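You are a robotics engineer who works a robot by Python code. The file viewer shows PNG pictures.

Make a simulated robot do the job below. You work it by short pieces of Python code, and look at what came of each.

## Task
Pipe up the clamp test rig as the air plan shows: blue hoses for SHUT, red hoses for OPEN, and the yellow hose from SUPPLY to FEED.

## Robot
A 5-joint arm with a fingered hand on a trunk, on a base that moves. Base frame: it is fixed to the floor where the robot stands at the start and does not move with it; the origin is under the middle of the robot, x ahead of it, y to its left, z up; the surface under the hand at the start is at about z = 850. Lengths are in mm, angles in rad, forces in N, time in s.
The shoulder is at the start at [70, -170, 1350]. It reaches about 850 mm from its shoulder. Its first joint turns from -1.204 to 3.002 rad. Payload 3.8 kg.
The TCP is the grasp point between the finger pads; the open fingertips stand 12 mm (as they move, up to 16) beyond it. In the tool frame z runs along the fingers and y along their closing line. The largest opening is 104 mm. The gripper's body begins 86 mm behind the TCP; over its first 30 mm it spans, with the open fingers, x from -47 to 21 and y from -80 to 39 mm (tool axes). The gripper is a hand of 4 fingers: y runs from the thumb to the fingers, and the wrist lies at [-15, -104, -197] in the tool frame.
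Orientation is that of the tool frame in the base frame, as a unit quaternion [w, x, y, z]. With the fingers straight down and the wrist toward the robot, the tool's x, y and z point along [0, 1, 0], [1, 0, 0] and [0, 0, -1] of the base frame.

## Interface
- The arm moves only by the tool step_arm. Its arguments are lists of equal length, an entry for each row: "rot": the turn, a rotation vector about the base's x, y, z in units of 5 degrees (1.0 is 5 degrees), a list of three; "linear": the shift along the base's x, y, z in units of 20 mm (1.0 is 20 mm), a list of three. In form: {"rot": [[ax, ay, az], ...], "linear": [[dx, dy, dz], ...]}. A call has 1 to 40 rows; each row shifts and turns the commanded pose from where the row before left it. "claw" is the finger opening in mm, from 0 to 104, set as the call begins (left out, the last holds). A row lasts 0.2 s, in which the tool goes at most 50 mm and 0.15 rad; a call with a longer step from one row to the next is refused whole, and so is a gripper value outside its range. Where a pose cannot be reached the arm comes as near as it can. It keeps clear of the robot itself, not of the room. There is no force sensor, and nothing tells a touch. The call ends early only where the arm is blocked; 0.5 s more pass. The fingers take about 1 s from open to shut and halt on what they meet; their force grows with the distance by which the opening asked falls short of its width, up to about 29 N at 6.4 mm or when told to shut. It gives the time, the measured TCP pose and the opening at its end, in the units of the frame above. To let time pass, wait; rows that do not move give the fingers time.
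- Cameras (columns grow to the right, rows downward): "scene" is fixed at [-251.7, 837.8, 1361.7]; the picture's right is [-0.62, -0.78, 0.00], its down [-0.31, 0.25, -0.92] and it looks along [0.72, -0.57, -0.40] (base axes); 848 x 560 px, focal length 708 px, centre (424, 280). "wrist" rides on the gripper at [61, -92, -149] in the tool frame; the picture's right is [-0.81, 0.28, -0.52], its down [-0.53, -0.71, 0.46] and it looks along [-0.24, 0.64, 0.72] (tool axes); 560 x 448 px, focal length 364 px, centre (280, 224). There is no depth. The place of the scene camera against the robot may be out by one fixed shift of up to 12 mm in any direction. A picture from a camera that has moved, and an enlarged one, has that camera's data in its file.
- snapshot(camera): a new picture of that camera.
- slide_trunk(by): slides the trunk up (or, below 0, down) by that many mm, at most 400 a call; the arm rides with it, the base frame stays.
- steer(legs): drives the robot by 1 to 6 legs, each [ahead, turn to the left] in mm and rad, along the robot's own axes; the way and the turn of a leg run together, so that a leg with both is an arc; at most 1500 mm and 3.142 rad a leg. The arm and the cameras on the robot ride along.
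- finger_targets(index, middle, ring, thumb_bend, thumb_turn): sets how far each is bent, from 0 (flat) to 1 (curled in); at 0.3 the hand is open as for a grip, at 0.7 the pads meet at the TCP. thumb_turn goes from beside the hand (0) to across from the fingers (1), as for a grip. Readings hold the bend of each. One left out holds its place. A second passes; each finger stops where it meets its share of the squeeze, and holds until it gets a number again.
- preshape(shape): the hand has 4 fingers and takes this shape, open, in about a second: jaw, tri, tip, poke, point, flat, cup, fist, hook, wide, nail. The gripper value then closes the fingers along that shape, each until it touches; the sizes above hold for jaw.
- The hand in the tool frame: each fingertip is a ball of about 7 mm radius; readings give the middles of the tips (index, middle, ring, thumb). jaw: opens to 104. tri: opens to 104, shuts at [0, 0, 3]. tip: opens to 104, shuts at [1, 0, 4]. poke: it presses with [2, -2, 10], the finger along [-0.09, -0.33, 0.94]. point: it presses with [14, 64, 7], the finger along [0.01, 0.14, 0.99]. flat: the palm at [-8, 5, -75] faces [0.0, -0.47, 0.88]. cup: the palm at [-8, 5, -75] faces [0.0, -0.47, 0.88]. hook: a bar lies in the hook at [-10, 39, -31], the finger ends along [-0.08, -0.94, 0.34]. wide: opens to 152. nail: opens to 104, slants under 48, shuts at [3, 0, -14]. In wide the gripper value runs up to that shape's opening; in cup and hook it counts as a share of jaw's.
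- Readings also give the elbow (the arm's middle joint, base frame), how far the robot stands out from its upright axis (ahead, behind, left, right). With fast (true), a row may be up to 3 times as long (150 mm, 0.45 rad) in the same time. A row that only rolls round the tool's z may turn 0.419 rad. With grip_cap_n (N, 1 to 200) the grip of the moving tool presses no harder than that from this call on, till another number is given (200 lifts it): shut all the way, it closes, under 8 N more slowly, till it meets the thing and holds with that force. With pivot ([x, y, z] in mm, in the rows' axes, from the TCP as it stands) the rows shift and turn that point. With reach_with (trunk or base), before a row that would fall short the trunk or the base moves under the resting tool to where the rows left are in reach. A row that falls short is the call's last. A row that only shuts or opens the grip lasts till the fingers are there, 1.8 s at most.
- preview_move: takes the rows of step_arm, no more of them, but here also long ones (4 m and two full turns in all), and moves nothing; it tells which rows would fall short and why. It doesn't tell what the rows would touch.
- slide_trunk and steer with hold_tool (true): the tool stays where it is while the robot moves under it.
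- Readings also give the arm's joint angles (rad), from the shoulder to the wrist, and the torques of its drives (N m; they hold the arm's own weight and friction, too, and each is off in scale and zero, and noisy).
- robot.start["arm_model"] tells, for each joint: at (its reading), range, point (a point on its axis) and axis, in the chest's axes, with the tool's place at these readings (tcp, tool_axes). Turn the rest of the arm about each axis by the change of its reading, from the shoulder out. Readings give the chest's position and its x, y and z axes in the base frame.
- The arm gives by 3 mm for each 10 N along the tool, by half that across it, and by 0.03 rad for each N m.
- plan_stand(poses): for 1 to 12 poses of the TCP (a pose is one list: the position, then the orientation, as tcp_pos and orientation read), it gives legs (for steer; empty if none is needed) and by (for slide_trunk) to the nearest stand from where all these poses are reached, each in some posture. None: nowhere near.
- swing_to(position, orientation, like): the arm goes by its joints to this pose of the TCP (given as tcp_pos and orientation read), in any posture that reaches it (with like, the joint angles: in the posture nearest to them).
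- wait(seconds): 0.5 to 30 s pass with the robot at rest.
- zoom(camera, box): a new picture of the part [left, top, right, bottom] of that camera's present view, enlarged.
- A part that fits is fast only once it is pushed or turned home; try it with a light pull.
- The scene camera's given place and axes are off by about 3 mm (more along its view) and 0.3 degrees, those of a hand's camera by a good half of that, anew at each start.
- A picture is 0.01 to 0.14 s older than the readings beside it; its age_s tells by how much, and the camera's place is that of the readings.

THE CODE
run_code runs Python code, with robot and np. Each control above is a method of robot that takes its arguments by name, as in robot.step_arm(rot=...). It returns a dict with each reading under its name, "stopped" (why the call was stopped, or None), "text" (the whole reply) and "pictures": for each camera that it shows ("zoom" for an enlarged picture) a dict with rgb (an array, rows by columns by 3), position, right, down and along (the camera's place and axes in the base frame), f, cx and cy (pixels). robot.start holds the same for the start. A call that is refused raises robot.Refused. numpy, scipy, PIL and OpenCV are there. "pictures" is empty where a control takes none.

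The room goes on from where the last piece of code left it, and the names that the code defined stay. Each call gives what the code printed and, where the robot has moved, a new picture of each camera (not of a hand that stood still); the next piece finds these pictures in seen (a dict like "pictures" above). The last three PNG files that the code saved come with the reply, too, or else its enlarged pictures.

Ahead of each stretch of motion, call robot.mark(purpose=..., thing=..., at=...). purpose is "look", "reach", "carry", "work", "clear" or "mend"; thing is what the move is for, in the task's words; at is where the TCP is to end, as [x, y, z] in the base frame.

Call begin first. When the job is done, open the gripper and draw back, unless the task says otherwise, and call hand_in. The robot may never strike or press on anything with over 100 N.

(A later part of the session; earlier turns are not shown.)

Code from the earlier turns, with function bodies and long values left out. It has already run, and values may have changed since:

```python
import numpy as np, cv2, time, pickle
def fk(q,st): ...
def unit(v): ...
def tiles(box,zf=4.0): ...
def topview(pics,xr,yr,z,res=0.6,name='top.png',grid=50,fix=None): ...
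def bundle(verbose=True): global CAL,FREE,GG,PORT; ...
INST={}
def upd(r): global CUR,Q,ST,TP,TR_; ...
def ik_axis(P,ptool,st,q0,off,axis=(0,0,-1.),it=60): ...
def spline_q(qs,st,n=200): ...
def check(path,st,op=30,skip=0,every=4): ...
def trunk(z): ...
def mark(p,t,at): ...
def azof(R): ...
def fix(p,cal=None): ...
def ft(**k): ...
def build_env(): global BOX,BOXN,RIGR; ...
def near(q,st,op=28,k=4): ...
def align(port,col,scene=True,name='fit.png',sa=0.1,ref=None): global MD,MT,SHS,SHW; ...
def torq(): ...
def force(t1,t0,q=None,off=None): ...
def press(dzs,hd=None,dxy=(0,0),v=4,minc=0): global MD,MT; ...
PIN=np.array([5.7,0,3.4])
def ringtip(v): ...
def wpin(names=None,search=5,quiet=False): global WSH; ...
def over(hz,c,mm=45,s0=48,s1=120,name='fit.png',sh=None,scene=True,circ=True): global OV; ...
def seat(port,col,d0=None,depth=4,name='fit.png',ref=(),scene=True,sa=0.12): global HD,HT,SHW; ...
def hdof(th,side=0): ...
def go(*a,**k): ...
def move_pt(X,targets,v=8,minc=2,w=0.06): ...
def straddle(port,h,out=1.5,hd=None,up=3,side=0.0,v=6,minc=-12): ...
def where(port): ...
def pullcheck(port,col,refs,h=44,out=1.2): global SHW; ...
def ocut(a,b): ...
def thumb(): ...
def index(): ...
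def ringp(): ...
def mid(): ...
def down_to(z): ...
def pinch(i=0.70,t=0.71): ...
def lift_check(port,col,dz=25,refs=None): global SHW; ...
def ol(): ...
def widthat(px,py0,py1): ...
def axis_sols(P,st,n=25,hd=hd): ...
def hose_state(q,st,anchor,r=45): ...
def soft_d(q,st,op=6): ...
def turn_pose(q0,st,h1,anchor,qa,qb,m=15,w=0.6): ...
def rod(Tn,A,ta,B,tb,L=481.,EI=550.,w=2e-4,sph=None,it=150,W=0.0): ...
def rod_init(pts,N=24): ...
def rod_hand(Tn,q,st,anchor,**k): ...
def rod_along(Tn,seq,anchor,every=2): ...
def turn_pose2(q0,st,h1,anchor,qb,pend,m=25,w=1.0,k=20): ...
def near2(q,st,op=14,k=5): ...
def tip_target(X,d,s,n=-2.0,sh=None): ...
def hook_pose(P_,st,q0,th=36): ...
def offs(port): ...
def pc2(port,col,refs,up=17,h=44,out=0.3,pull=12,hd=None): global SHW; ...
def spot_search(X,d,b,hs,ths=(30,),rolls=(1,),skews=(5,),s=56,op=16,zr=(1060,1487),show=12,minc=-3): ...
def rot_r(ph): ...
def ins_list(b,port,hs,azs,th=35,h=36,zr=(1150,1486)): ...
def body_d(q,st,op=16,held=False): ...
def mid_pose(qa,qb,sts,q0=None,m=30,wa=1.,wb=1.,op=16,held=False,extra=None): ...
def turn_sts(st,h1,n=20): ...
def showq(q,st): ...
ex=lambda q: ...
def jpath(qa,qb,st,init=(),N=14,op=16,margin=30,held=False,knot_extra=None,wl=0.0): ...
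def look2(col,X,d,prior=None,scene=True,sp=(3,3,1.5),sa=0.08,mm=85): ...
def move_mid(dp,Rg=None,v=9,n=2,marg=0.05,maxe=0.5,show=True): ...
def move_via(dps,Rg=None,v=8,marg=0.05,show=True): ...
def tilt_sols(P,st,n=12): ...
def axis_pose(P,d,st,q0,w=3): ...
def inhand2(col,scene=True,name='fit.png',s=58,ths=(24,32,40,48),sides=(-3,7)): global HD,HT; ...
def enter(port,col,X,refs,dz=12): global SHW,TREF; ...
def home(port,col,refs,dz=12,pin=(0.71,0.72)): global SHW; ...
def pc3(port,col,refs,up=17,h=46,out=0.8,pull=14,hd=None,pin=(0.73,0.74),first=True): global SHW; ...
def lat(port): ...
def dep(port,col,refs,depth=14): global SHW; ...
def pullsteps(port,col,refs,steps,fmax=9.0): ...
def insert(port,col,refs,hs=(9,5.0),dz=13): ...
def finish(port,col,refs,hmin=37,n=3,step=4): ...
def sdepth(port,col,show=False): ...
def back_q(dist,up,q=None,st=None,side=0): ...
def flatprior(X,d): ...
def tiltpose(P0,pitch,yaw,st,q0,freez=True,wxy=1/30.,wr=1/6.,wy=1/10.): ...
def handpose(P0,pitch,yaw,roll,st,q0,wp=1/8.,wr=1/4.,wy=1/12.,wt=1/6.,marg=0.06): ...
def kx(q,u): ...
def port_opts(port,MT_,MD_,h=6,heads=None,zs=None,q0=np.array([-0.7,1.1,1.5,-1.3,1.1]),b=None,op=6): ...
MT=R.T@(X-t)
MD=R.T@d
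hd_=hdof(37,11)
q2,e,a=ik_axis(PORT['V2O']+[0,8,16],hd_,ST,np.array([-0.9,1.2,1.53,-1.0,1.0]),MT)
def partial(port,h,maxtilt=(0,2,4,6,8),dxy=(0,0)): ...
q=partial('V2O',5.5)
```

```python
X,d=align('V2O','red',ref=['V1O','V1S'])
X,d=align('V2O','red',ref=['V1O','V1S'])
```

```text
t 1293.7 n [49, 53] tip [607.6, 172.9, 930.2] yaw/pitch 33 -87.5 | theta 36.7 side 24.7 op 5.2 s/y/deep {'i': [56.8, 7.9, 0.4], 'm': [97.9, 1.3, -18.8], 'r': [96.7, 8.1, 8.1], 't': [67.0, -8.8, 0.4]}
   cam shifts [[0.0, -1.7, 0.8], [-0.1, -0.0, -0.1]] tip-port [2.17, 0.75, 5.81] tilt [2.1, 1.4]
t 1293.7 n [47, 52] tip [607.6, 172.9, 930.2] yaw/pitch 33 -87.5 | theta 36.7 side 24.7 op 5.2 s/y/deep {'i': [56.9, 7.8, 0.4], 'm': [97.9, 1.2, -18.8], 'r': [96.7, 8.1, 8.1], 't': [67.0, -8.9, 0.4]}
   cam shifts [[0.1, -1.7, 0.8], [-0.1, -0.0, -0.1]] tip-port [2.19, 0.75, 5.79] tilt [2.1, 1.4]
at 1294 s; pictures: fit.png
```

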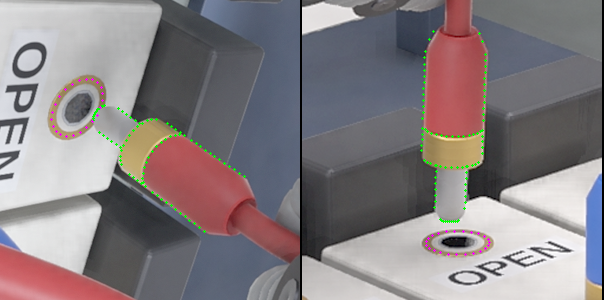

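```python
P=PORT['V2O'];refs=['V1O','V1S']
mark('work','red hose plug into VALVE 2 OPEN',P+[0,0,42])
move_pt(X,[P+[0.3,0,2.5],P+[0,0,-3]],v=6,minc=-8);TREF=torq();SHW=wpin(refs)
X,d=seat('V2O','red',d0=np.zeros(3),depth=3,sa=0.06,name=None);where('V2O')
if np.linalg.norm((X-P)[:2])<1.5 and (X-P)[2]<-0.8:
    pinch(0.73,0.74)
    trunk(ST[3]-10);print('F',force(torq(),TREF)[0],CUR['opening'])
    print(dep('V2O','red',refs,8));where('V2O')
r=over(None,P+[0,0,28],mm=42,sh=SHW)
```

```text
t 1294.8 az -64 op 5.0 clear 0
wpin ['V1O', 'V1S'] [-0.6 -1.8  0.6] res 0.08
seat n [40, 47] tip-port [-0.2, 0.2, -3.6] top leans [-1.2, -2.1]
  theta 35.4 side 24.6 {'i': [58.4, 7.1, 0.8], 'm': [99.1, -0.3, 20.4], 'r': [98.4, 7.6, -6.1], 't': [68.5, -9.6, 0.3]} op 5.0
  out/left/up  mid [1.1, -3.6, 59.7] index [-1.5, 4.5, 55.0] thumb [3.6, -11.8, 64.4] az -64 op 5.0 [('wrist', 'arch', 0.9), ('flange', 'arch', 4.0)]
{'index': 0.73, 'thumb_bend': 0.74, 'thumb_turn': 0.965} t 1295.7 fingers op 3.7 bend [0.66, 0.86, 0.76, 0.7, 0.99] [[6.4, 9.8, 4.8], [-8.8, -14.0, -30.6], [-26.4, -6.5, -10.5], [5.2, -8.2, 4.1]] 
   pinch op 3.7 apart 18.1
t 1297.0 stopped None tcp [604.4, 173.4, 981.7] op 2.5 st [-64.5, 374.9, 1.104, 1477.8] q [-0.95, 1.19, 1.5, -0.85, 0.79] model-meas [0.0, -0.6, 0.5] 0.14
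F [1.3 0.6 4.8] 2.5
wpin ['V1O', 'V1S'] [-0.8 -1.3 -0.3] res 0.06
seat n [34, 51] tip-port [0.4, 0.5, -9.0] top leans [-2.8, -4.1]
  theta 34.8 side 27.2 {'i': [54.3, 8.6, 2.2], 'm': [94.3, 2.4, 22.6], 'r': [93.5, 10.5, -3.9], 't': [63.8, -6.7, 2.1]} op 2.5
8.97341297343337
  out/left/up  mid [-0.1, -3.6, 50.0] index [-2.3, 4.2, 45.9] thumb [2.2, -11.3, 54.0] az -64 op 2.5 [('wrist', 'arch', -0.1), ('flange', 'arch', 2.8)]
at 1297 s; pictures: scene, wrist, fit.png
```

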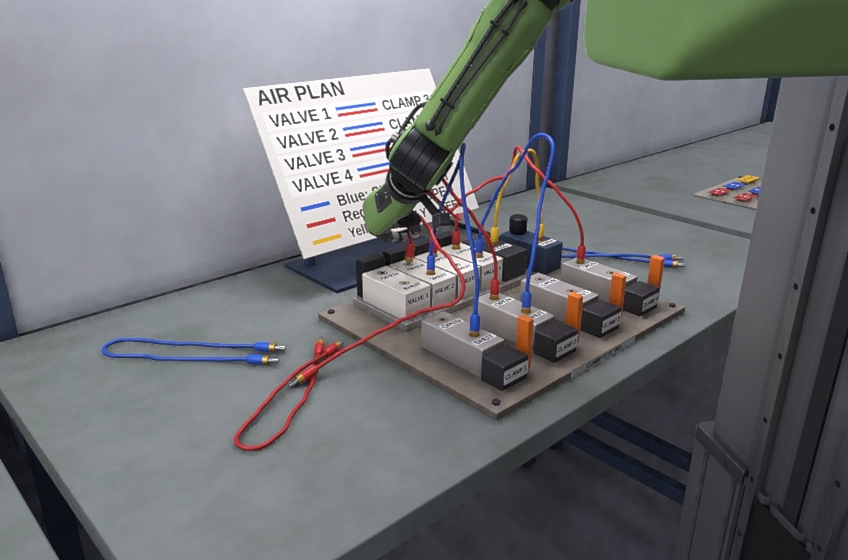

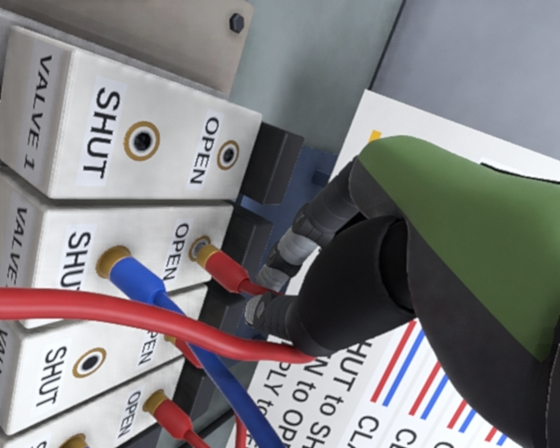

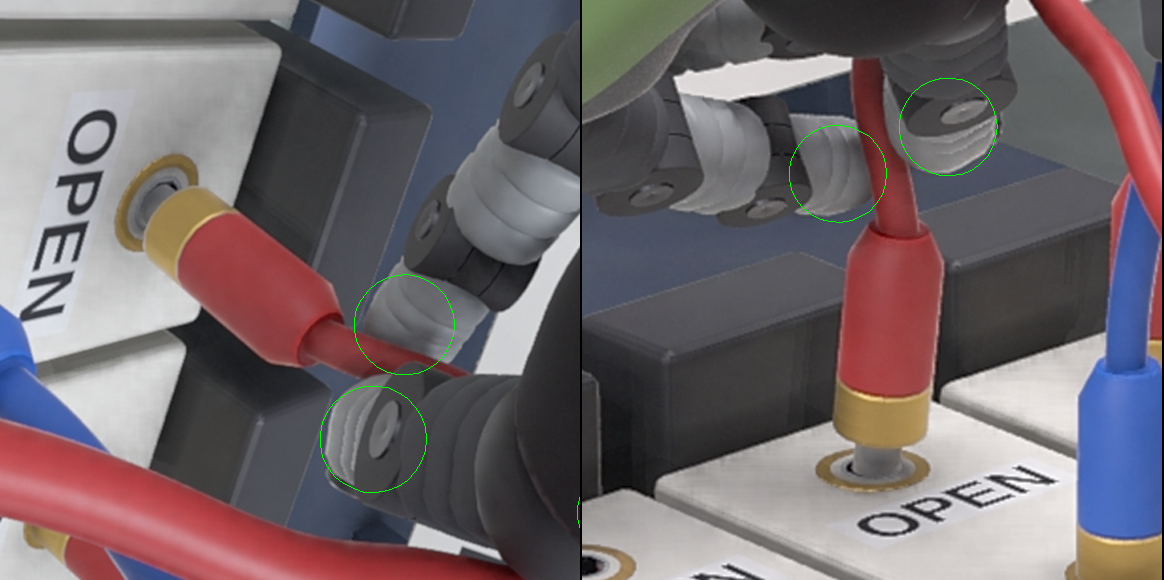

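```python
press([-0.3,-0.7,-1.2,-2],hd=hdof(34,2),dxy=lat('V2O')*0.9,v=6,minc=-6)
print(dep('V2O','red',refs,9));where('V2O')
r=over(None,P+[0,0,28],mm=42,sh=SHW)
```

```text
Traceback (most recent call last):
  File "code734", line 1, in <module>
    press([-0.3,-0.7,-1.2,-2],hd=hdof(34,2),dxy=lat('V2O')*0.9,v=6,minc=-6)
    ~~~~~^^^^^^^^^^^^^^^^^^^^^^^^^^^^^^^^^^^^^^^^^^^^^^^^^^^^^^^^^^^^^^^^^^
RuntimeError: press: out of reach
at 1297 s; pictures: none, as the robot has not moved
```

```python
mt=np.array([4.6,-0.8,3.8]);t,R,_,_=fk(Q,ST);X0=t+R@mt
for sd in (20,14,8,2):
    for th in (28,31,34,37):
        q=Q
        for f_ in (0.25,0.5,0.75,1):
            h0=R.T@np.array([0,0,-1.]);q,e,a=ik_axis(X0+[0,0,-2*f_],unit(h0+(hdof(th,sd)-h0)*f_),ST,q,mt)
        print(sd,th,q.round(2),round(e,1),round(a,1),'az',round(azof(fk(q,ST)[1])),[(n[0],n[1],round(n[2])) for n in near(q,ST,6,2)])
```

```text
20 28 [-0.62  0.99  1.39 -1.17  0.59] 0.0 0.0 az -78 [('fa', 'arch', 16), ('tip_', 'arch', 19)]
20 31 [-0.74  1.06  1.45 -1.05  0.67] 0.0 0.0 az -72 [('fa', 'arch', 9), ('tip_', 'arch', 17)]
20 34 [-0.84  1.12  1.48 -0.95  0.76] 0.0 0.0 az -68 [('fa', 'arch', 8), ('flange', 'arch', 10)]
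20 37 [-0.93  1.17  1.49 -0.86  0.84] 0.0 0.0 az -66 [('wrist', 'arch', 1), ('flange', 'arch', 2)]
14 28 [-0.43  0.93  1.26 -1.33  0.66] 0.0 0.0 az -91 [('tip_', 'arch', 23), ('idip', 'sol2', 29)]
14 31 [-0.63  1.    1.39 -1.19  0.75] 0.0 0.0 az -81 [('fa', 'arch', 16), ('tip_', 'arch', 19)]
14 34 [-0.75  1.06  1.45 -1.07  0.83] 0.0 0.0 az -75 [('fa', 'arch', 9), ('tip_', 'arch', 17)]
14 37 [-0.85  1.12  1.48 -0.97  0.92] 0.0 0.0 az -71 [('flange', 'arch', 8), ('fa', 'arch', 9)]
8 28 [-0.18  0.85  1.04 -1.55  0.71] 22.2 2.9 az -110 [('ttip', 'plugV2S', 14), ('rtip', 'arch', 24)]
8 31 [-0.41  0.92  1.23 -1.38  0.8 ] 0.0 0.0 az -95 [('tip_', 'arch', 25), ('ttip', 'plugV2S', 29)]
8 34 [-0.61  1.    1.38 -1.23  0.89] 0.0 0.0 az -83 [('fa', 'arch', 18), ('tip_', 'arch', 20)]
8 37 [-0.74  1.06  1.44 -1.11  0.98] 0.0 0.0 az -77 [('fa', 'arch', 10), ('palm2', 'arch', 16)]
2 28 [-0.21  0.82  1.19 -1.68  0.78] 61.4 8.1 az -112 [('itip', 'plugV2S', 24), ('rtip', 'arch', 25)]
2 31 [-0.14  0.84  1.02 -1.61  0.84] 31.0 4.0 az -115 [('ttip', 'plugV2S', 14), ('rtip', 'arch', 17)]
2 34 [-0.3   0.9   1.13 -1.46  0.92] 0.0 0.0 az -103 [('rtip', 'arch', 29), ('tip_', 'arch', 29)]
2 37 [-0.57  0.98  1.36 -1.29  1.02] 0.0 0.0 az -87 [('tip_', 'arch', 22), ('fa', 'arch', 22)]
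at 1297 s; pictures: none, as the robot has not moved
```

```python
press([-0.3,-0.7,-1.2,-2],hd=hdof(37,3),dxy=lat('V2O')*0.9,v=6,minc=-6)
print(dep('V2O','red',refs,9));where('V2O')
r=over(None,P+[0,0,28],mm=42,sh=SHW)
```

```text
t 1300.5 tcp [606.7, 172.2, 980.8] op 0.7 torq [-0.97 11.32  1.2   0.58  0.25] F [-1.6 -3.   0.9]
wpin ['V1O', 'V1S'] [-0.9 -1.5  1.5] res 0.11
seat n [35, 46] tip-port [-0.3, 0.3, -8.0] top leans [0.9, 3.8]
  theta 40.8 side 1.7 {'i': [58.8, 7.7, -4.6], 'm': [92.7, -13.8, 11.7], 'r': [92.6, -6.8, -15.4], 't': [59.6, -8.9, -4.9]} op 0.7
7.958723171271913
  out/left/up  mid [0.5, 0.6, 51.4] index [0.1, 8.9, 50.8] thumb [1.0, -7.7, 52.0] az -85 op 0.7 [('fa', 'arch', 19.5), ('palm2', 'arch', 22.9)]
at 1301 s; pictures: scene, wrist, fit.png
```

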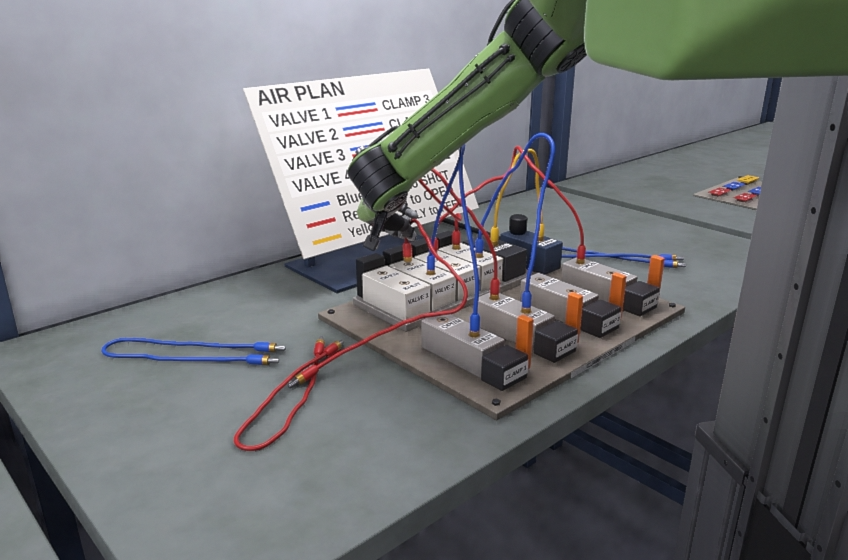

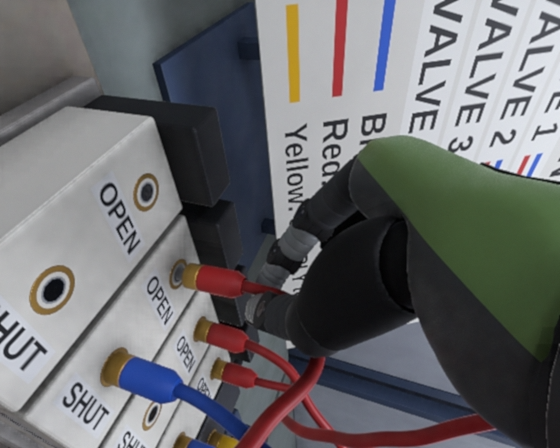

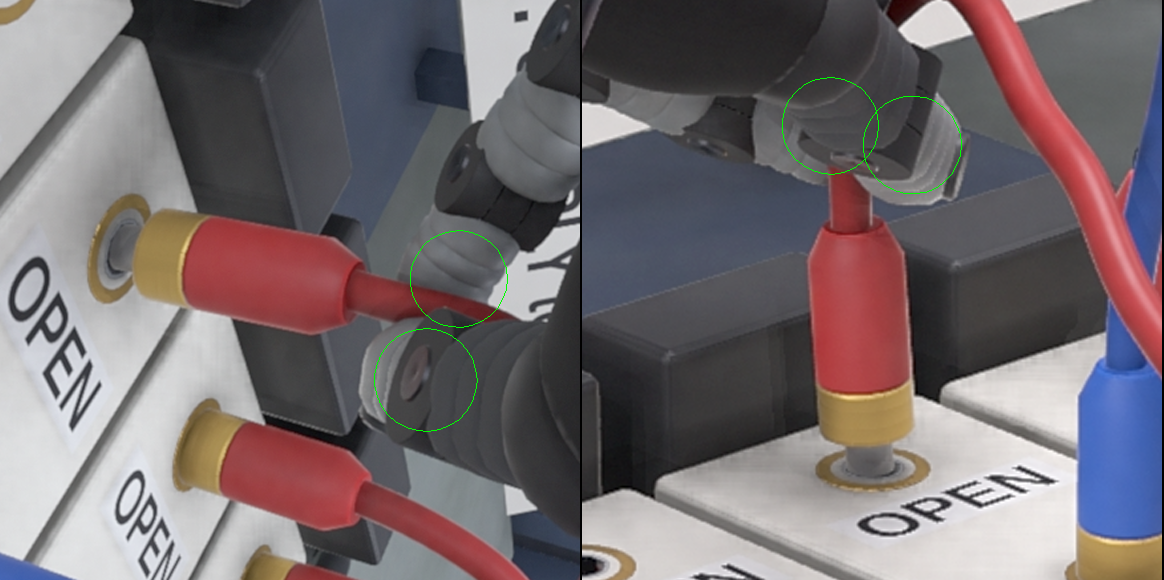

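```python
ft(index=0.635,thumb_bend=0.65,thumb_turn=0.965);upd(robot.wait(seconds=0.5))
SHW=wpin(refs);X,d=seat('V2O','red',d0=np.zeros(3),depth=8,sa=0.08,name=None);where('V2O')
dp=tip_target(X,d,55.5,-0.5,SHW);print(dp)
r=over(None,P+[0,0,35],mm=45,sh=SHW)
```

```text
{'index': 0.635, 'thumb_bend': 0.65, 'thumb_turn': 0.965} t 1301.4 fingers op 16.0 bend [0.63, 0.86, 0.76, 0.66, 0.99] [[5.9, 16.2, 4.1], [-8.0, -14.1, -29.1], [-26.4, -6.5, -10.5], [4.9, -15.4, 3.8]] 
wpin ['V1O', 'V1S'] [-0.6 -0.9  0.7] res 0.02
seat n [39, 45] tip-port [-0.0, 0.2, -8.4] top leans [0.1, 2.1]
  theta 39.4 side 2.7 {'i': [55.1, 15.4, -3.7], 'm': [88.3, -13.3, 13.1], 'r': [90.3, -5.6, -13.0], 't': [57.5, -16.1, -4.1]} op 16.0
  out/left/up  mid [1.7, 0.1, 48.0] index [0.8, 15.8, 46.7] thumb [2.5, -15.6, 49.4] az -85 op 16.0 [('fa', 'arch', 18.4), ('palm2', 'arch', 23.6)]
[-0.1   3.41 -0.93]
at 1302 s; pictures: scene, wrist, fit.png
```

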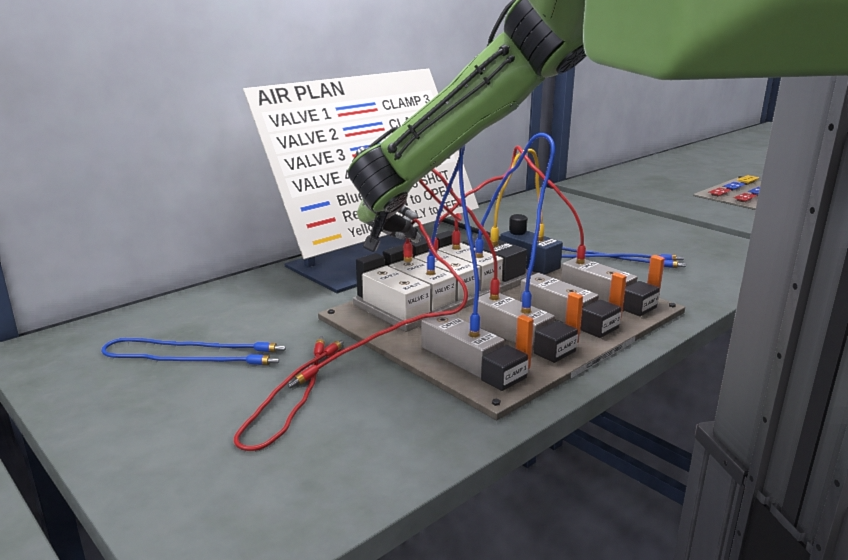

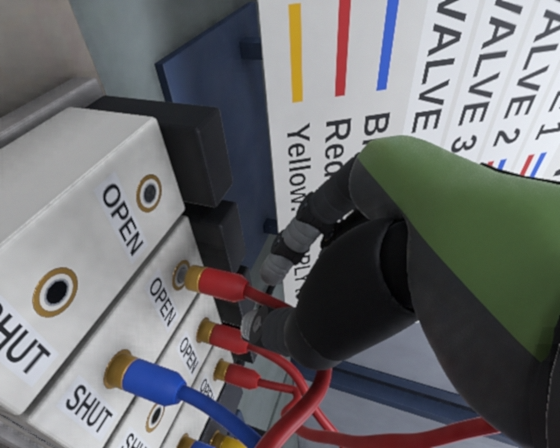

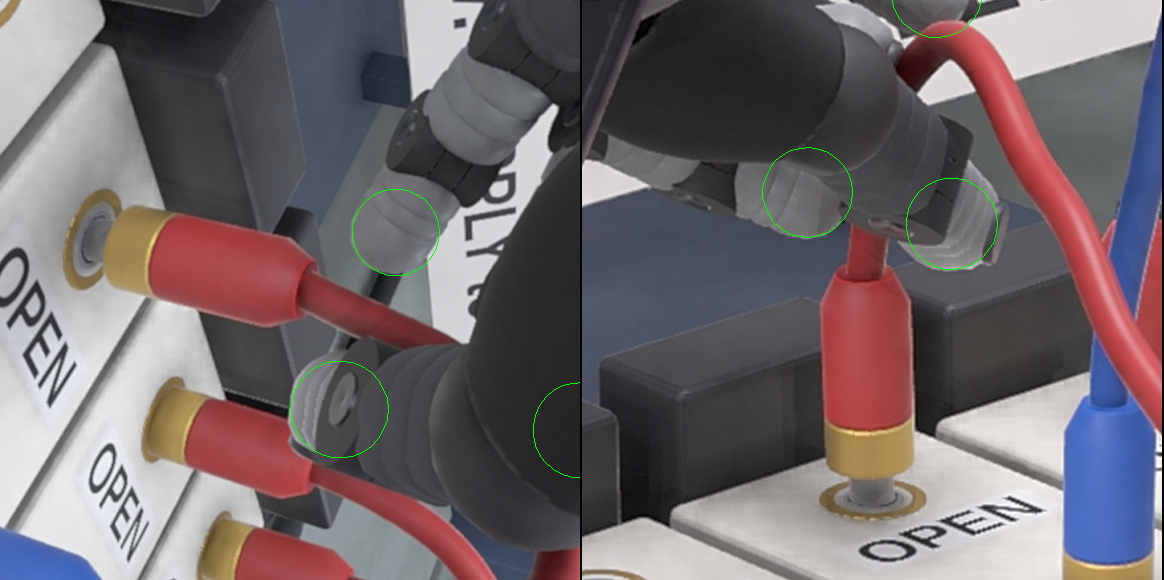

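```python
move_via([dp*0.4,dp*0.85],v=5)
if pinch(0.735,0.745):
    TREF=torq();trunk(ST[3]-9);print('F',force(torq(),TREF)[0],CUR['opening'])
print(dep('V2O','red',refs,12));where('V2O')
r=over(None,P+[0,0,28],mm=42,sh=SHW)
```

```text
err [-0.1 -0.2  0.1] [-0.58  0.99  1.36 -1.25  1.  ] [('fa', 'arch', 20.3), ('tip_', 'arch', 21.6)]
{'index': 0.735, 'thumb_bend': 0.745, 'thumb_turn': 0.965} t 1303.3 fingers op 3.5 bend [0.7, 0.86, 0.76, 0.69, 1.0] [[6.0, 9.3, 3.0], [-8.0, -14.1, -29.1], [-26.4, -6.5, -10.5], [3.4, -9.1, 2.7]] 
   pinch op 3.1 apart 18.6
t 1305.5 stopped None tcp [605.8, 175.3, 972.0] op 2.2 st [-65.5, 376.2, 1.104, 1470.3] q [-0.58, 0.99, 1.36, -1.25, 1.0] model-meas [-0.9, 1.3, -0.9] 0.21
F [ 1.1 -1.  10.8] 2.2
wpin ['V1O', 'V1S'] [-0.6 -1.5  0.7] res 0.03
seat n [35, 33] tip-port [-0.1, 0.2, -10.3] top leans [0.0, 1.7]
  theta 38.9 side 3.0 {'i': [52.3, 6.7, 0.9], 'm': [85.5, -13.1, 18.2], 'r': [86.0, -5.3, -8.7], 't': [53.9, -10.6, 0.3]} op 2.2
10.280251317941179
  out/left/up  mid [-2.3, -1.9, 42.8] index [-3.0, 6.7, 41.9] thumb [-1.7, -10.5, 43.7] az -86 op 2.2 [('fa', 'arch', 19.7), ('tip_', 'plugV2S', 21.6)]
at 1305 s; pictures: scene, wrist, fit.png
```

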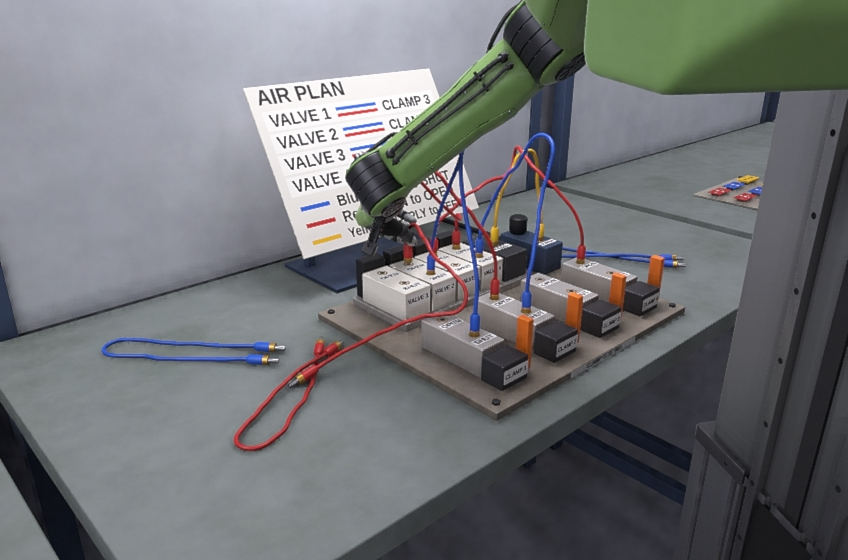

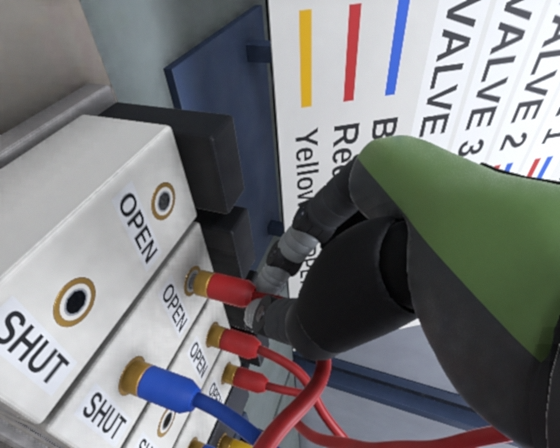

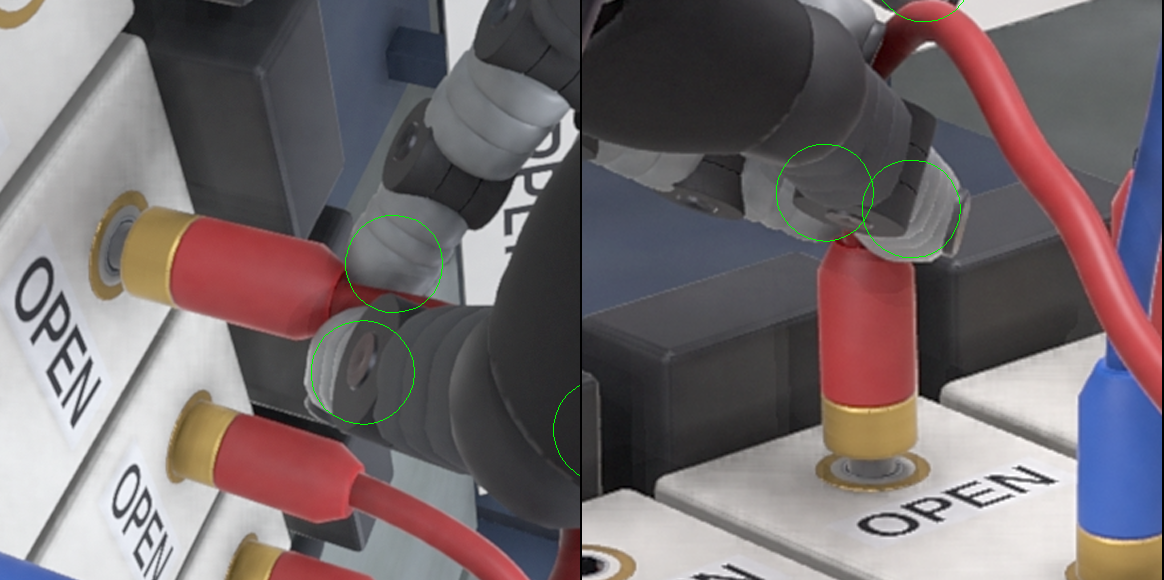

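```python
finish('V2O','red',refs,hmin=34)
for k in range(3):
    trunk(ST[3]-3.5);F=force(torq(),TREF)[0];SHW=wpin(refs);o=offs('V2O');print('>>> F',F,'offs',o.round(1),'op',CUR['opening'],sdepth('V2O','red'))
    if F[2]>25 or o[2]<33 or CUR['opening']>5 or np.abs(o[:2]).max()>5: break
r=over(None,P+[0,0,28],mm=42,sh=SHW)
```

```text
t 1306.3 tcp [608.0, 174.8, 970.2] op 1.7 torq [-1.07  7.81  1.37  1.25  0.43] F [-0.9  0.2 14.3]
t 1307.2 stopped None tcp [607.8, 173.8, 966.8] op 2.4 st [-66.0, 374.4, 1.104, 1464.4] q [-0.56, 0.98, 1.34, -1.26, 1.0] model-meas [-0.6, -0.4, -0.7] 0.13
wpin ['V1O', 'V1S'] [-1.1 -1.1  1.8] res 0.03
seat n [30, 30] tip-port [1.2, -0.8, -13.7] top leans [-4.6, 5.2]
  theta 42.7 side 6.9 {'i': [52.1, 9.6, -2.9], 'm': [86.5, -6.3, 12.2], 'r': [84.7, 1.0, -14.6], 't': [54.0, -6.4, -4.1]} op 2.4
>>> F [ 1.5 -1.9 13.5] depth 13.7 offs [-0.8 -1.  39.4]
  out/left/up  mid [-0.8, -1.0, 39.4] index [-1.7, 7.0, 38.9] thumb [0.1, -9.0, 39.9] az -86 op 2.4 [('fa', 'arch', 17.2), ('itip', 'sol2', 17.8)]
t 1308.0 stopped None tcp [609.7, 173.4, 966.7] op 2.5 st [-68.5, 374.9, 1.104, 1461.4] q [-0.56, 0.99, 1.34, -1.26, 0.99] model-meas [-3.0, -0.2, -1.0] 0.3
wpin ['V1O', 'V1S'] [-0.9 -1.9 -0.5] res 0.08
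seat n [28, 27] tip-port [0.4, -0.7, -14.4] top leans [-0.9, 3.4]
  theta 40.2 side 3.0 {'i': [46.3, 8.9, 1.0], 'm': [82.0, -9.1, 13.3], 'r': [83.3, -1.7, -12.8], 't': [49.7, -7.7, -2.6]} op 2.5
>>> F [ 7.3 -4.1 27.5] depth 14.4 offs [-1.4  0.5 33.6]
  out/left/up  mid [-1.4, 0.5, 33.6] index [-3.4, 8.7, 31.8] thumb [0.6, -7.7, 35.3] az -86 op 2.5 [('fa', 'arch', 17.3), ('itip', 'sol2', 17.8)]
t 1309.2 stopped None tcp [609.0, 177.3, 963.5] op 2.2 st [-68.1, 376.3, 1.104, 1457.5] q [-0.56, 0.99, 1.35, -1.26, 1.0] model-meas [-2.3, 0.5, -2.7] 0.32
wpin ['V1O', 'V1S'] [-0.5 -1.8  0.4] res 0.05
>>> F [ 4.1  1.9 21.4] offs [-5.   1.2 34.3] op 2.2 (14.43, [33])
at 1309 s; pictures: scene, wrist, fit.png
```

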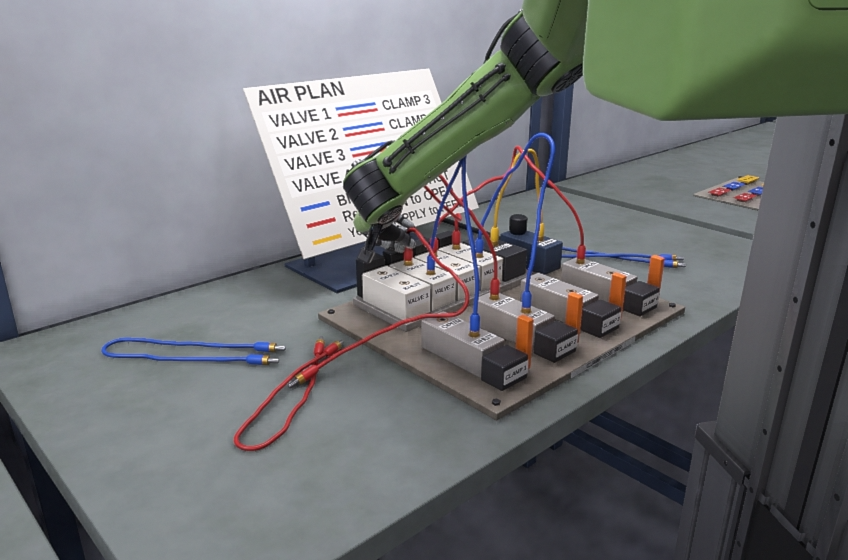

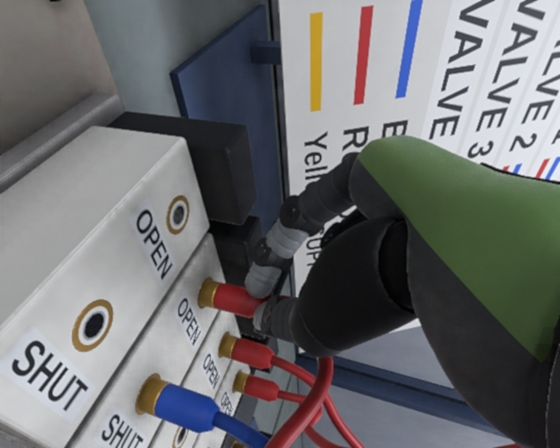

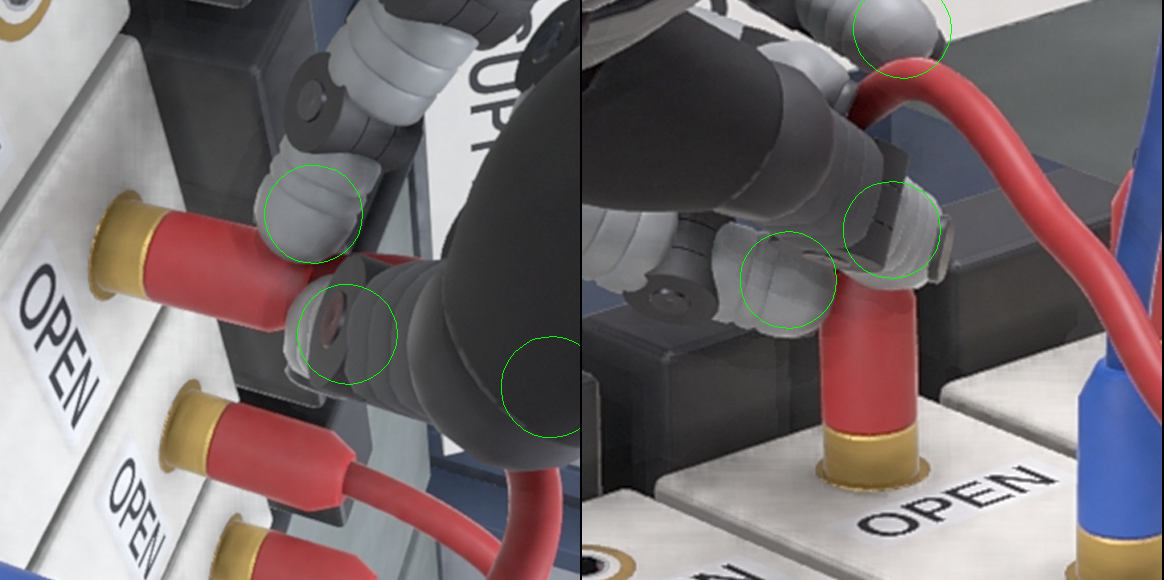

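```python
mark('work','red hose plug in VALVE 2 OPEN, pull check',P+[0,0,50])
ft(index=0.62,thumb_bend=0.635,thumb_turn=0.965);trunk(ST[3]+17);SHW=wpin(refs);o=offs('V2O');print('offs',o.round(1))
X,d=P+[0,0,-15],np.array([0,0,-1.])
dp=tip_target(X,d,57.5,-1.2,SHW);print(dp)
if np.linalg.norm(dp)>1.2: move_via([dp*0.5,dp],v=5)
SHW=wpin(refs);print('offs',offs('V2O').round(1))
if pinch(0.74,0.75):
    TREF=torq();d00=sdepth('V2O','red')[0]
    for s in (4,2.5,2,2,2,2):
        trunk(ST[3]+s);F=force(torq(),TREF)[0];dd=sdepth('V2O','red')[0];SHW=wpin(refs);print('>>> F',F,'moved',round(d00-dd,2),'offs',offs('V2O').round(1),CUR['opening'])
        if d00-dd>0.7 or F[2]<-16 or ST[3]>1485: break
r=over(None,P+[0,0,28],mm=42,sh=SHW)
```

```text
{'index': 0.62, 'thumb_bend': 0.635, 'thumb_turn': 0.965} t 1310.5 fingers op 19.2 bend [0.65, 0.86, 0.76, 0.63, 0.99] [[14.0, 14.1, 2.5], [-8.4, -14.1, -29.8], [-25.3, -5.1, -11.4], [4.1, -17.8, 4.7]] 
t 1311.9 stopped None tcp [609.3, 173.6, 972.3] op 24.0 st [-63.1, 374.9, 1.104, 1472.1] q [-0.57, 0.98, 1.34, -1.25, 1.0] model-meas [-0.3, -0.7, -0.0] 0.07
wpin ['V1O', 'V1S'] [-0.2 -0.7  2.1] res 0.05
offs [-2.2  4.7 40.5]
[-4.19 -3.67  2.05]
err [ 0.2  0.3 -0.1] [-0.6   0.99  1.37 -1.26  1.02] [('fa', 'arch', 15.6), ('tip_', 'arch', 17.0)]
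wpin ['V1O', 'V1S'] [-0.4 -0.7  2.1] res 0.06
offs [ 3.8 -2.9 45.2]
{'index': 0.74, 'thumb_bend': 0.75, 'thumb_turn': 0.965} t 1313.5 fingers op 1.2 bend [0.68, 0.86, 0.76, 0.69, 0.99] [[6.6, 9.9, 3.2], [-8.4, -14.1, -29.8], [-25.3, -5.1, -11.4], [4.9, -5.8, 2.5]] 
   pinch op 1.2 apart 15.8
at 1314 s; pictures: scene, wrist, fit.png
```

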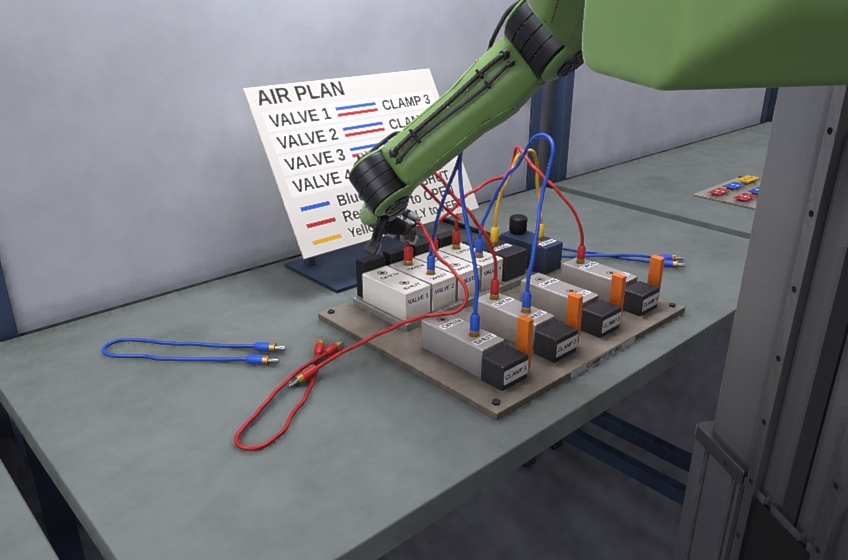

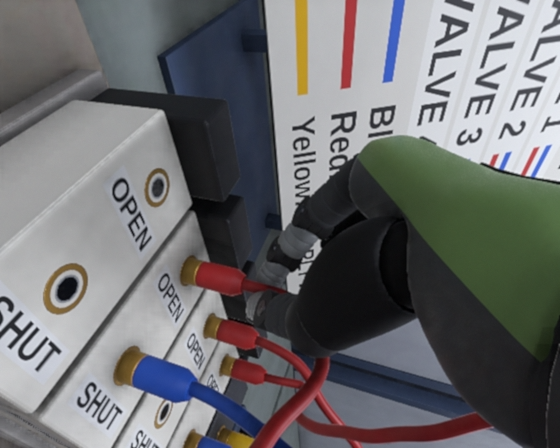

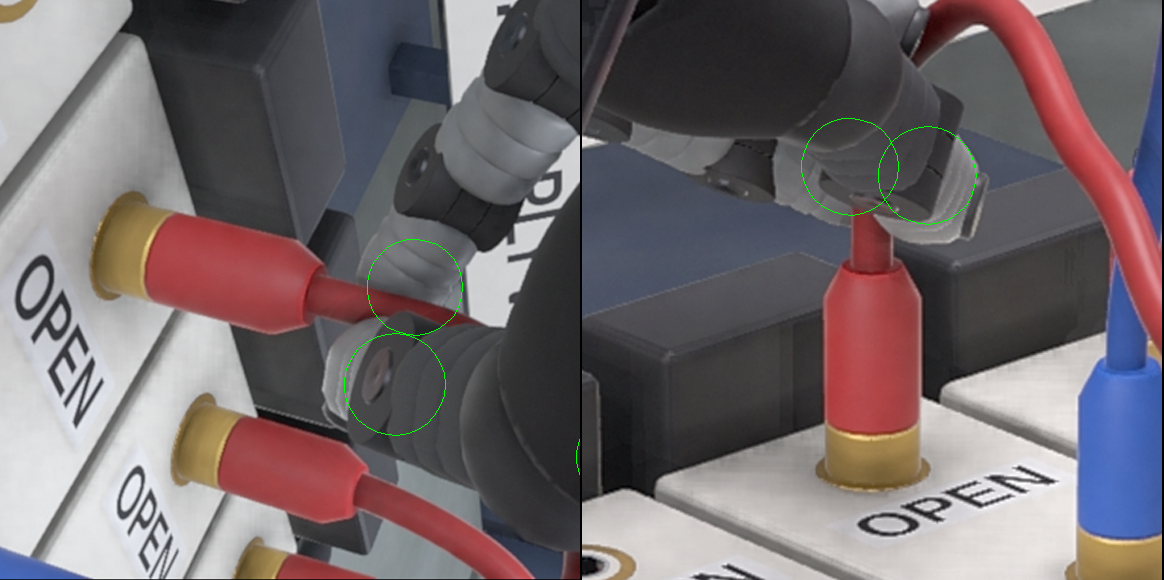

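```python
ft(index=0.635,thumb_bend=0.65,thumb_turn=0.965);upd(robot.wait(seconds=0.5));SHW=wpin(refs)
dp=tip_target(X,d,58,-0.5,SHW);print(offs('V2O').round(1),dp)
move_via([dp*0.5,dp],v=5)
SHW=wpin(refs);print('offs',offs('V2O').round(1))
if pinch(0.74,0.75):
    TREF=torq();d00=sdepth('V2O','red')[0]
    for s in (4,2.5,2,2,2,2):
        trunk(ST[3]+s);F=force(torq(),TREF)[0];dd=sdepth('V2O','red')[0];SHW=wpin(refs);print('>>> F',F,'moved',round(d00-dd,2),'offs',offs('V2O').round(1),CUR['opening'])
        if d00-dd>0.7 or F[2]<-16 or ST[3]>1485: break
r=over(None,P+[0,0,28],mm=42,sh=SHW)
```

```text
{'index': 0.635, 'thumb_bend': 0.65, 'thumb_turn': 0.965} t 1314.9 fingers op 16.6 bend [0.63, 0.86, 0.76, 0.65, 0.99] [[5.7, 16.3, 4.7], [-8.4, -14.1, -29.8], [-25.3, -5.1, -11.4], [4.0, -14.8, 3.2]] 
wpin ['V1O', 'V1S'] [-0.7 -1.   2. ] res 0.06
[ 4.6 -2.1 45. ] [ 1.81  4.25 -2.02]
err [-0.3 -0.3  0.1] [-0.58  0.98  1.36 -1.26  1.01] [('fa', 'arch', 19.2), ('tip_', 'plugV2S', 19.7)]
wpin ['V1O', 'V1S'] [-2.  -3.3  1.6] res 0.03
offs [ 1.7 -1.  43.8]
{'index': 0.74, 'thumb_bend': 0.75, 'thumb_turn': 0.965} t 1317.1 fingers op 3.4 bend [0.69, 0.86, 0.76, 0.69, 1.0] [[5.7, 10.6, 3.5], [-8.4, -14.1, -29.8], [-25.3, -5.1, -11.4], [5.0, -7.7, 2.5]] 
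   pinch op 3.4 apart 18.3
t 1318.2 stopped None tcp [607.0, 172.6, 973.2] op 3.4 st [-61.7, 374.1, 1.104, 1475.4] q [-0.58, 0.98, 1.36, -1.26, 1.01] model-meas [0.5, 0.1, 2.7] 0.1
wpin ['V1O', 'V1S'] [-1.6 -1.4  1.4] res 0.04
>>> F [ 0.3  0.8 -7.4] moved -0.03 offs [ 0.2  0.4 43.8] 3.4
t 1318.8 stopped None tcp [607.5, 172.2, 976.7] op 3.4 st [-61.2, 374.1, 1.104, 1479.3] q [-0.58, 0.98, 1.35, -1.26, 1.0] model-meas [0.1, -1.3, 1.9] 0.15
wpin ['V1O', 'V1S'] [-1.1 -1.3  0.9] res 0.03
>>> F [ 1.2  0.3 -9.4] moved -0.31 offs [-0.2  0.5 46.5] 3.4
t 1319.3 stopped None tcp [607.5, 172.1, 977.9] op 3.4 st [-61.1, 374.0, 1.104, 1479.1] q [-0.58, 0.99, 1.36, -1.26, 1.01] model-meas [0.9, 0.3, 2.9] 0.3
wpin ['V1O', 'V1S'] [-1.7 -1.8 -0. ] res 0.02
>>> F [  0.7   0.2 -11.2] moved -0.52 offs [ 0.1 -0.5 46.5] 3.4
t 1320.0 stopped None tcp [607.8, 171.6, 982.6] op 3.4 st [-61.0, 373.8, 1.104, 1481.8] q [-0.58, 0.99, 1.36, -1.26, 1.01] model-meas [1.0, 0.1, 0.7] 0.29
wpin ['V1O', 'V1S'] [-2.2 -1.3  0.7] res 0.05
>>> F [  0.9  -0.2 -11.7] moved 1.41 offs [ 0.1 -0.7 52. ] 3.4
at 1320 s; pictures: scene, wrist, fit.png
```

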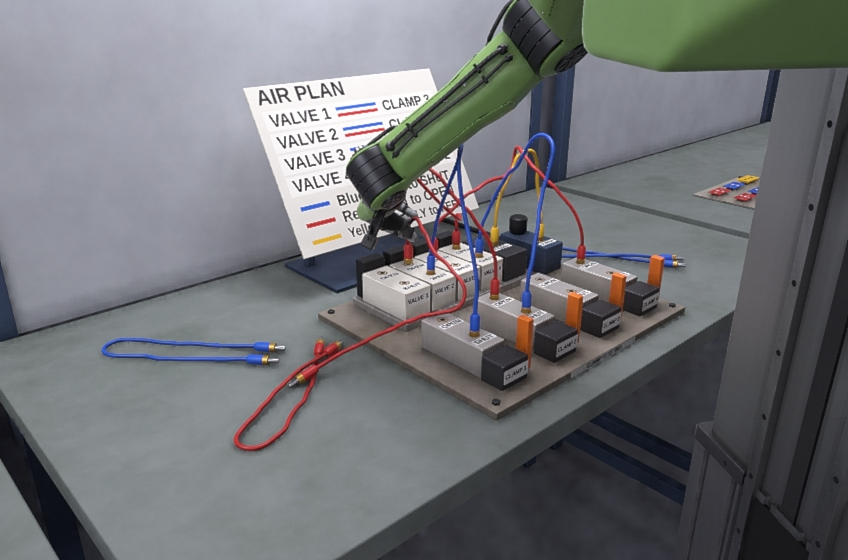

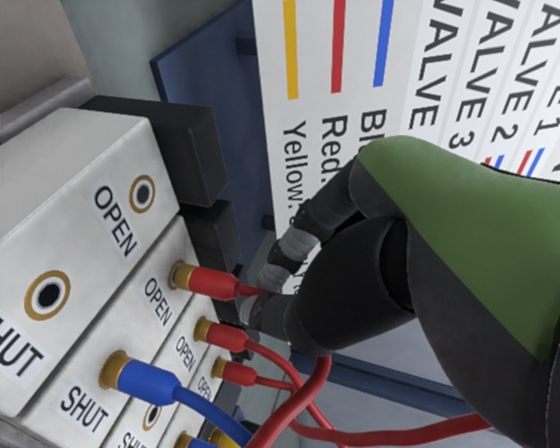

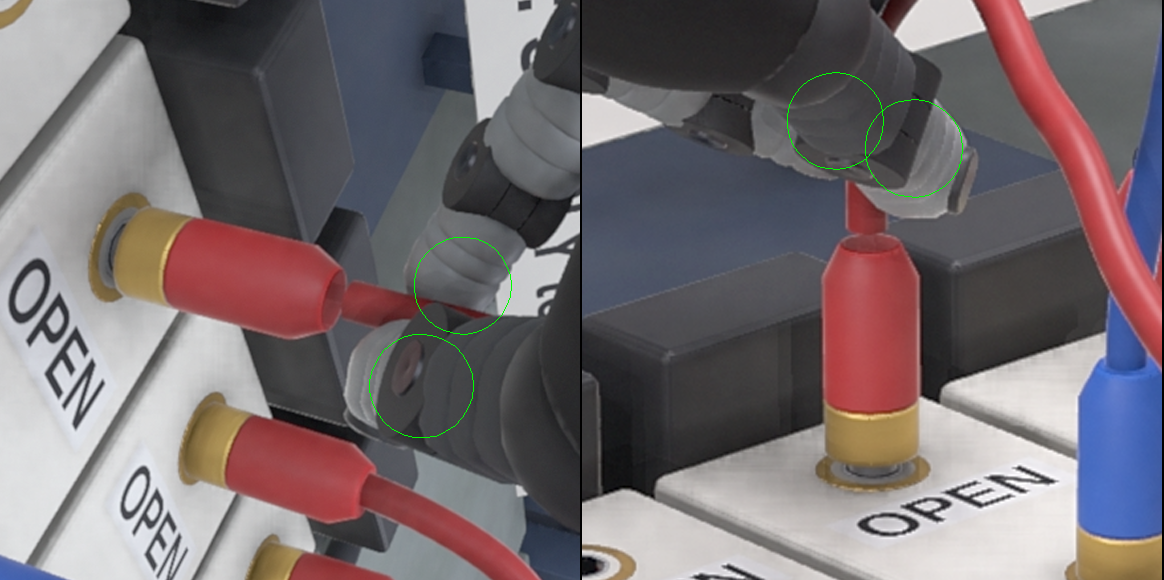

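```python
mark('work','red hose plug home in VALVE 2 OPEN',P+[0,0,42])
trunk(ST[3]-15);F=force(torq(),TREF)[0];SHW=wpin(refs);print('>>> F',F,sdepth('V2O','red'),offs('V2O').round(1),CUR['opening'])
for k in range(3):
    if F[2]>16 or offs('V2O')[2]<37: break
    trunk(ST[3]-3);F=force(torq(),TREF)[0];SHW=wpin(refs);print('>>> F',F,sdepth('V2O','red'),offs('V2O').round(1),CUR['opening'])
r=over(None,P+[0,0,28],mm=42,sh=SHW)
```

```text
t 1320.9 stopped None tcp [607.6, 174.2, 972.9] op 2.5 st [-64.5, 374.3, 1.104, 1471.2] q [-0.56, 0.98, 1.35, -1.26, 1.0] model-meas [-0.7, -0.8, -1.1] 0.22
wpin ['V1O', 'V1S'] [-1.4 -2.2  1. ] res 0.04
>>> F [ 2.  -0.5 11.6] (13.85, [38]) [-1.6  0.  42.5] 2.5
t 1321.6 stopped None tcp [605.5, 174.0, 970.3] op 2.8 st [-66.8, 375.7, 1.104, 1467.4] q [-0.56, 0.98, 1.35, -1.27, 1.0] model-meas [-0.5, 1.4, -0.4] 0.22
wpin ['V1O', 'V1S'] [-0.2 -1.8  0.9] res 0.03
>>> F [ 1.3 -0.7 15.8] (14.47, [36]) [-1.4 -1.2 40.1] 2.8
t 1322.3 stopped None tcp [608.1, 174.7, 968.8] op 1.9 st [-67.5, 374.5, 1.104, 1461.6] q [-0.57, 0.99, 1.36, -1.27, 1.0] model-meas [-2.9, -1.4, -2.1] 0.18
wpin ['V1O', 'V1S'] [-0.2 -0.3  0.8] res 0.03
>>> F [ 2.3 -1.6 19.4] (14.51, [30]) [-3.3  1.2 39. ] 1.9
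at 1322 s; pictures: scene, wrist, fit.png
```

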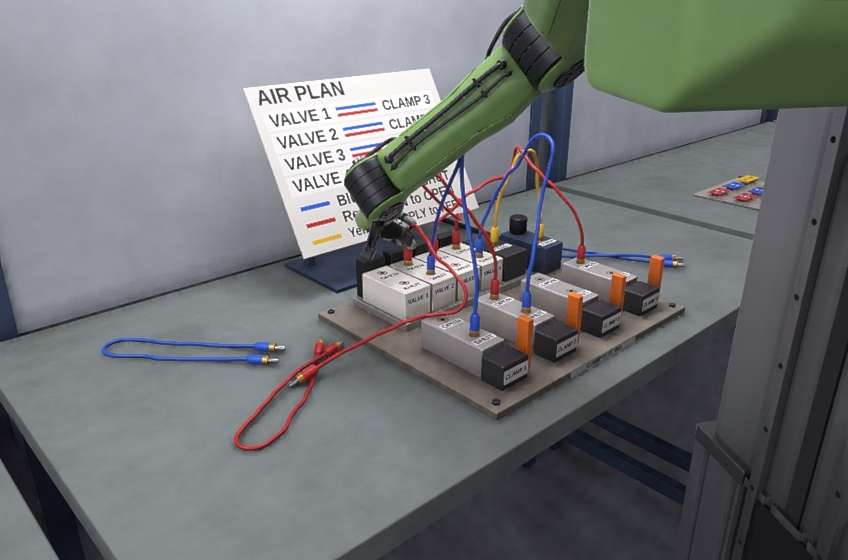

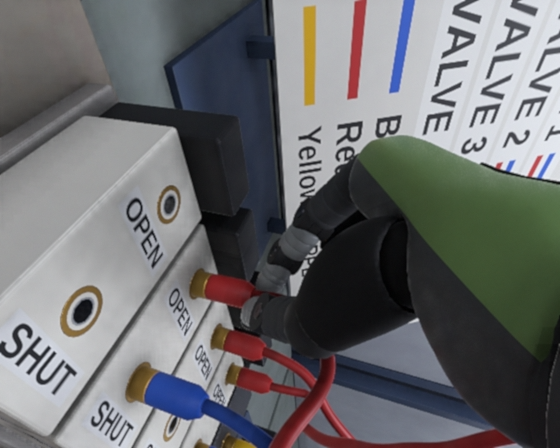

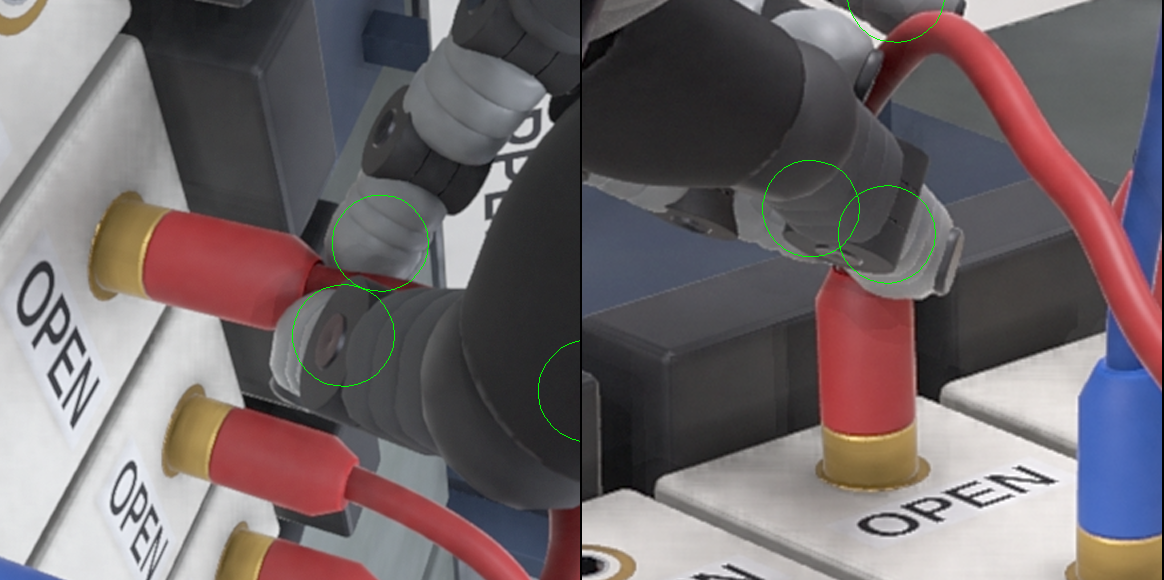

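```python
mark('work','red hose plug in VALVE 2 OPEN, light pull',P+[0,0,46])
trunk(ST[3]+11.5);F=force(torq(),TREF)[0];dd=sdepth('V2O','red');print('>>> F',F,dd,CUR['opening'])
if dd[0]>14.0:
    INST['V2O']='red';build_env()
    qs=back_q(75,25,side=5);print(showq(qs[-1],ST));RING=np.array(ringtip(0.55));print([near(q,ST,16,2) for q in qs[1:]])
    mark('clear','red hose at VALVE 2 OPEN',fk(qs[-1],ST)[0])
    ft(index=0.635,thumb_bend=0.65,thumb_turn=0.965,ring=0.55)
    go(spline_q(qs,ST),v=12,w=0.07,quiet=True)
    print(sdepth('V2O','red'))
    topview(tiles([200,220,520,470],4.0),(280,680),(200,680),855,0.5,'top.png',fix=fix)
```

```text
t 1322.9 stopped None tcp [607.8, 172.8, 974.1] op 1.9 st [-63.6, 373.3, 1.104, 1470.8] q [-0.58, 0.99, 1.36, -1.27, 1.0] model-meas [-0.5, -0.3, -0.2] 0.07
>>> F [ 0.9 -0.2  1.5] (14.57, [34]) 1.9
([606, 248, 992], 'plug', (-97, -88), 'z', (-87, -38))
[[('ttip', 'plugV2O', 16.2), ('itip', 'plugV2O', 18.0)], [('itip', 'sol1', 37.6), ('ttip', 'plugV2O', 41.0)], [('itip', 'sol1', 45.8), ('idip', 'sol1', 51.3)]]
{'index': 0.635, 'thumb_bend': 0.65, 'thumb_turn': 0.965, 'ring': 0.55} t 1324.0 fingers op 15.3 bend [0.63, 0.86, 0.55, 0.65, 0.99] [[5.3, 15.9, 4.4], [-9.2, -13.6, -29.8], [-27.3, 27.0, -0.7], [4.2, -14.9, 2.6]] 
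(13.15, [31])
at 1326 s; pictures: scene, wrist, top.png
```

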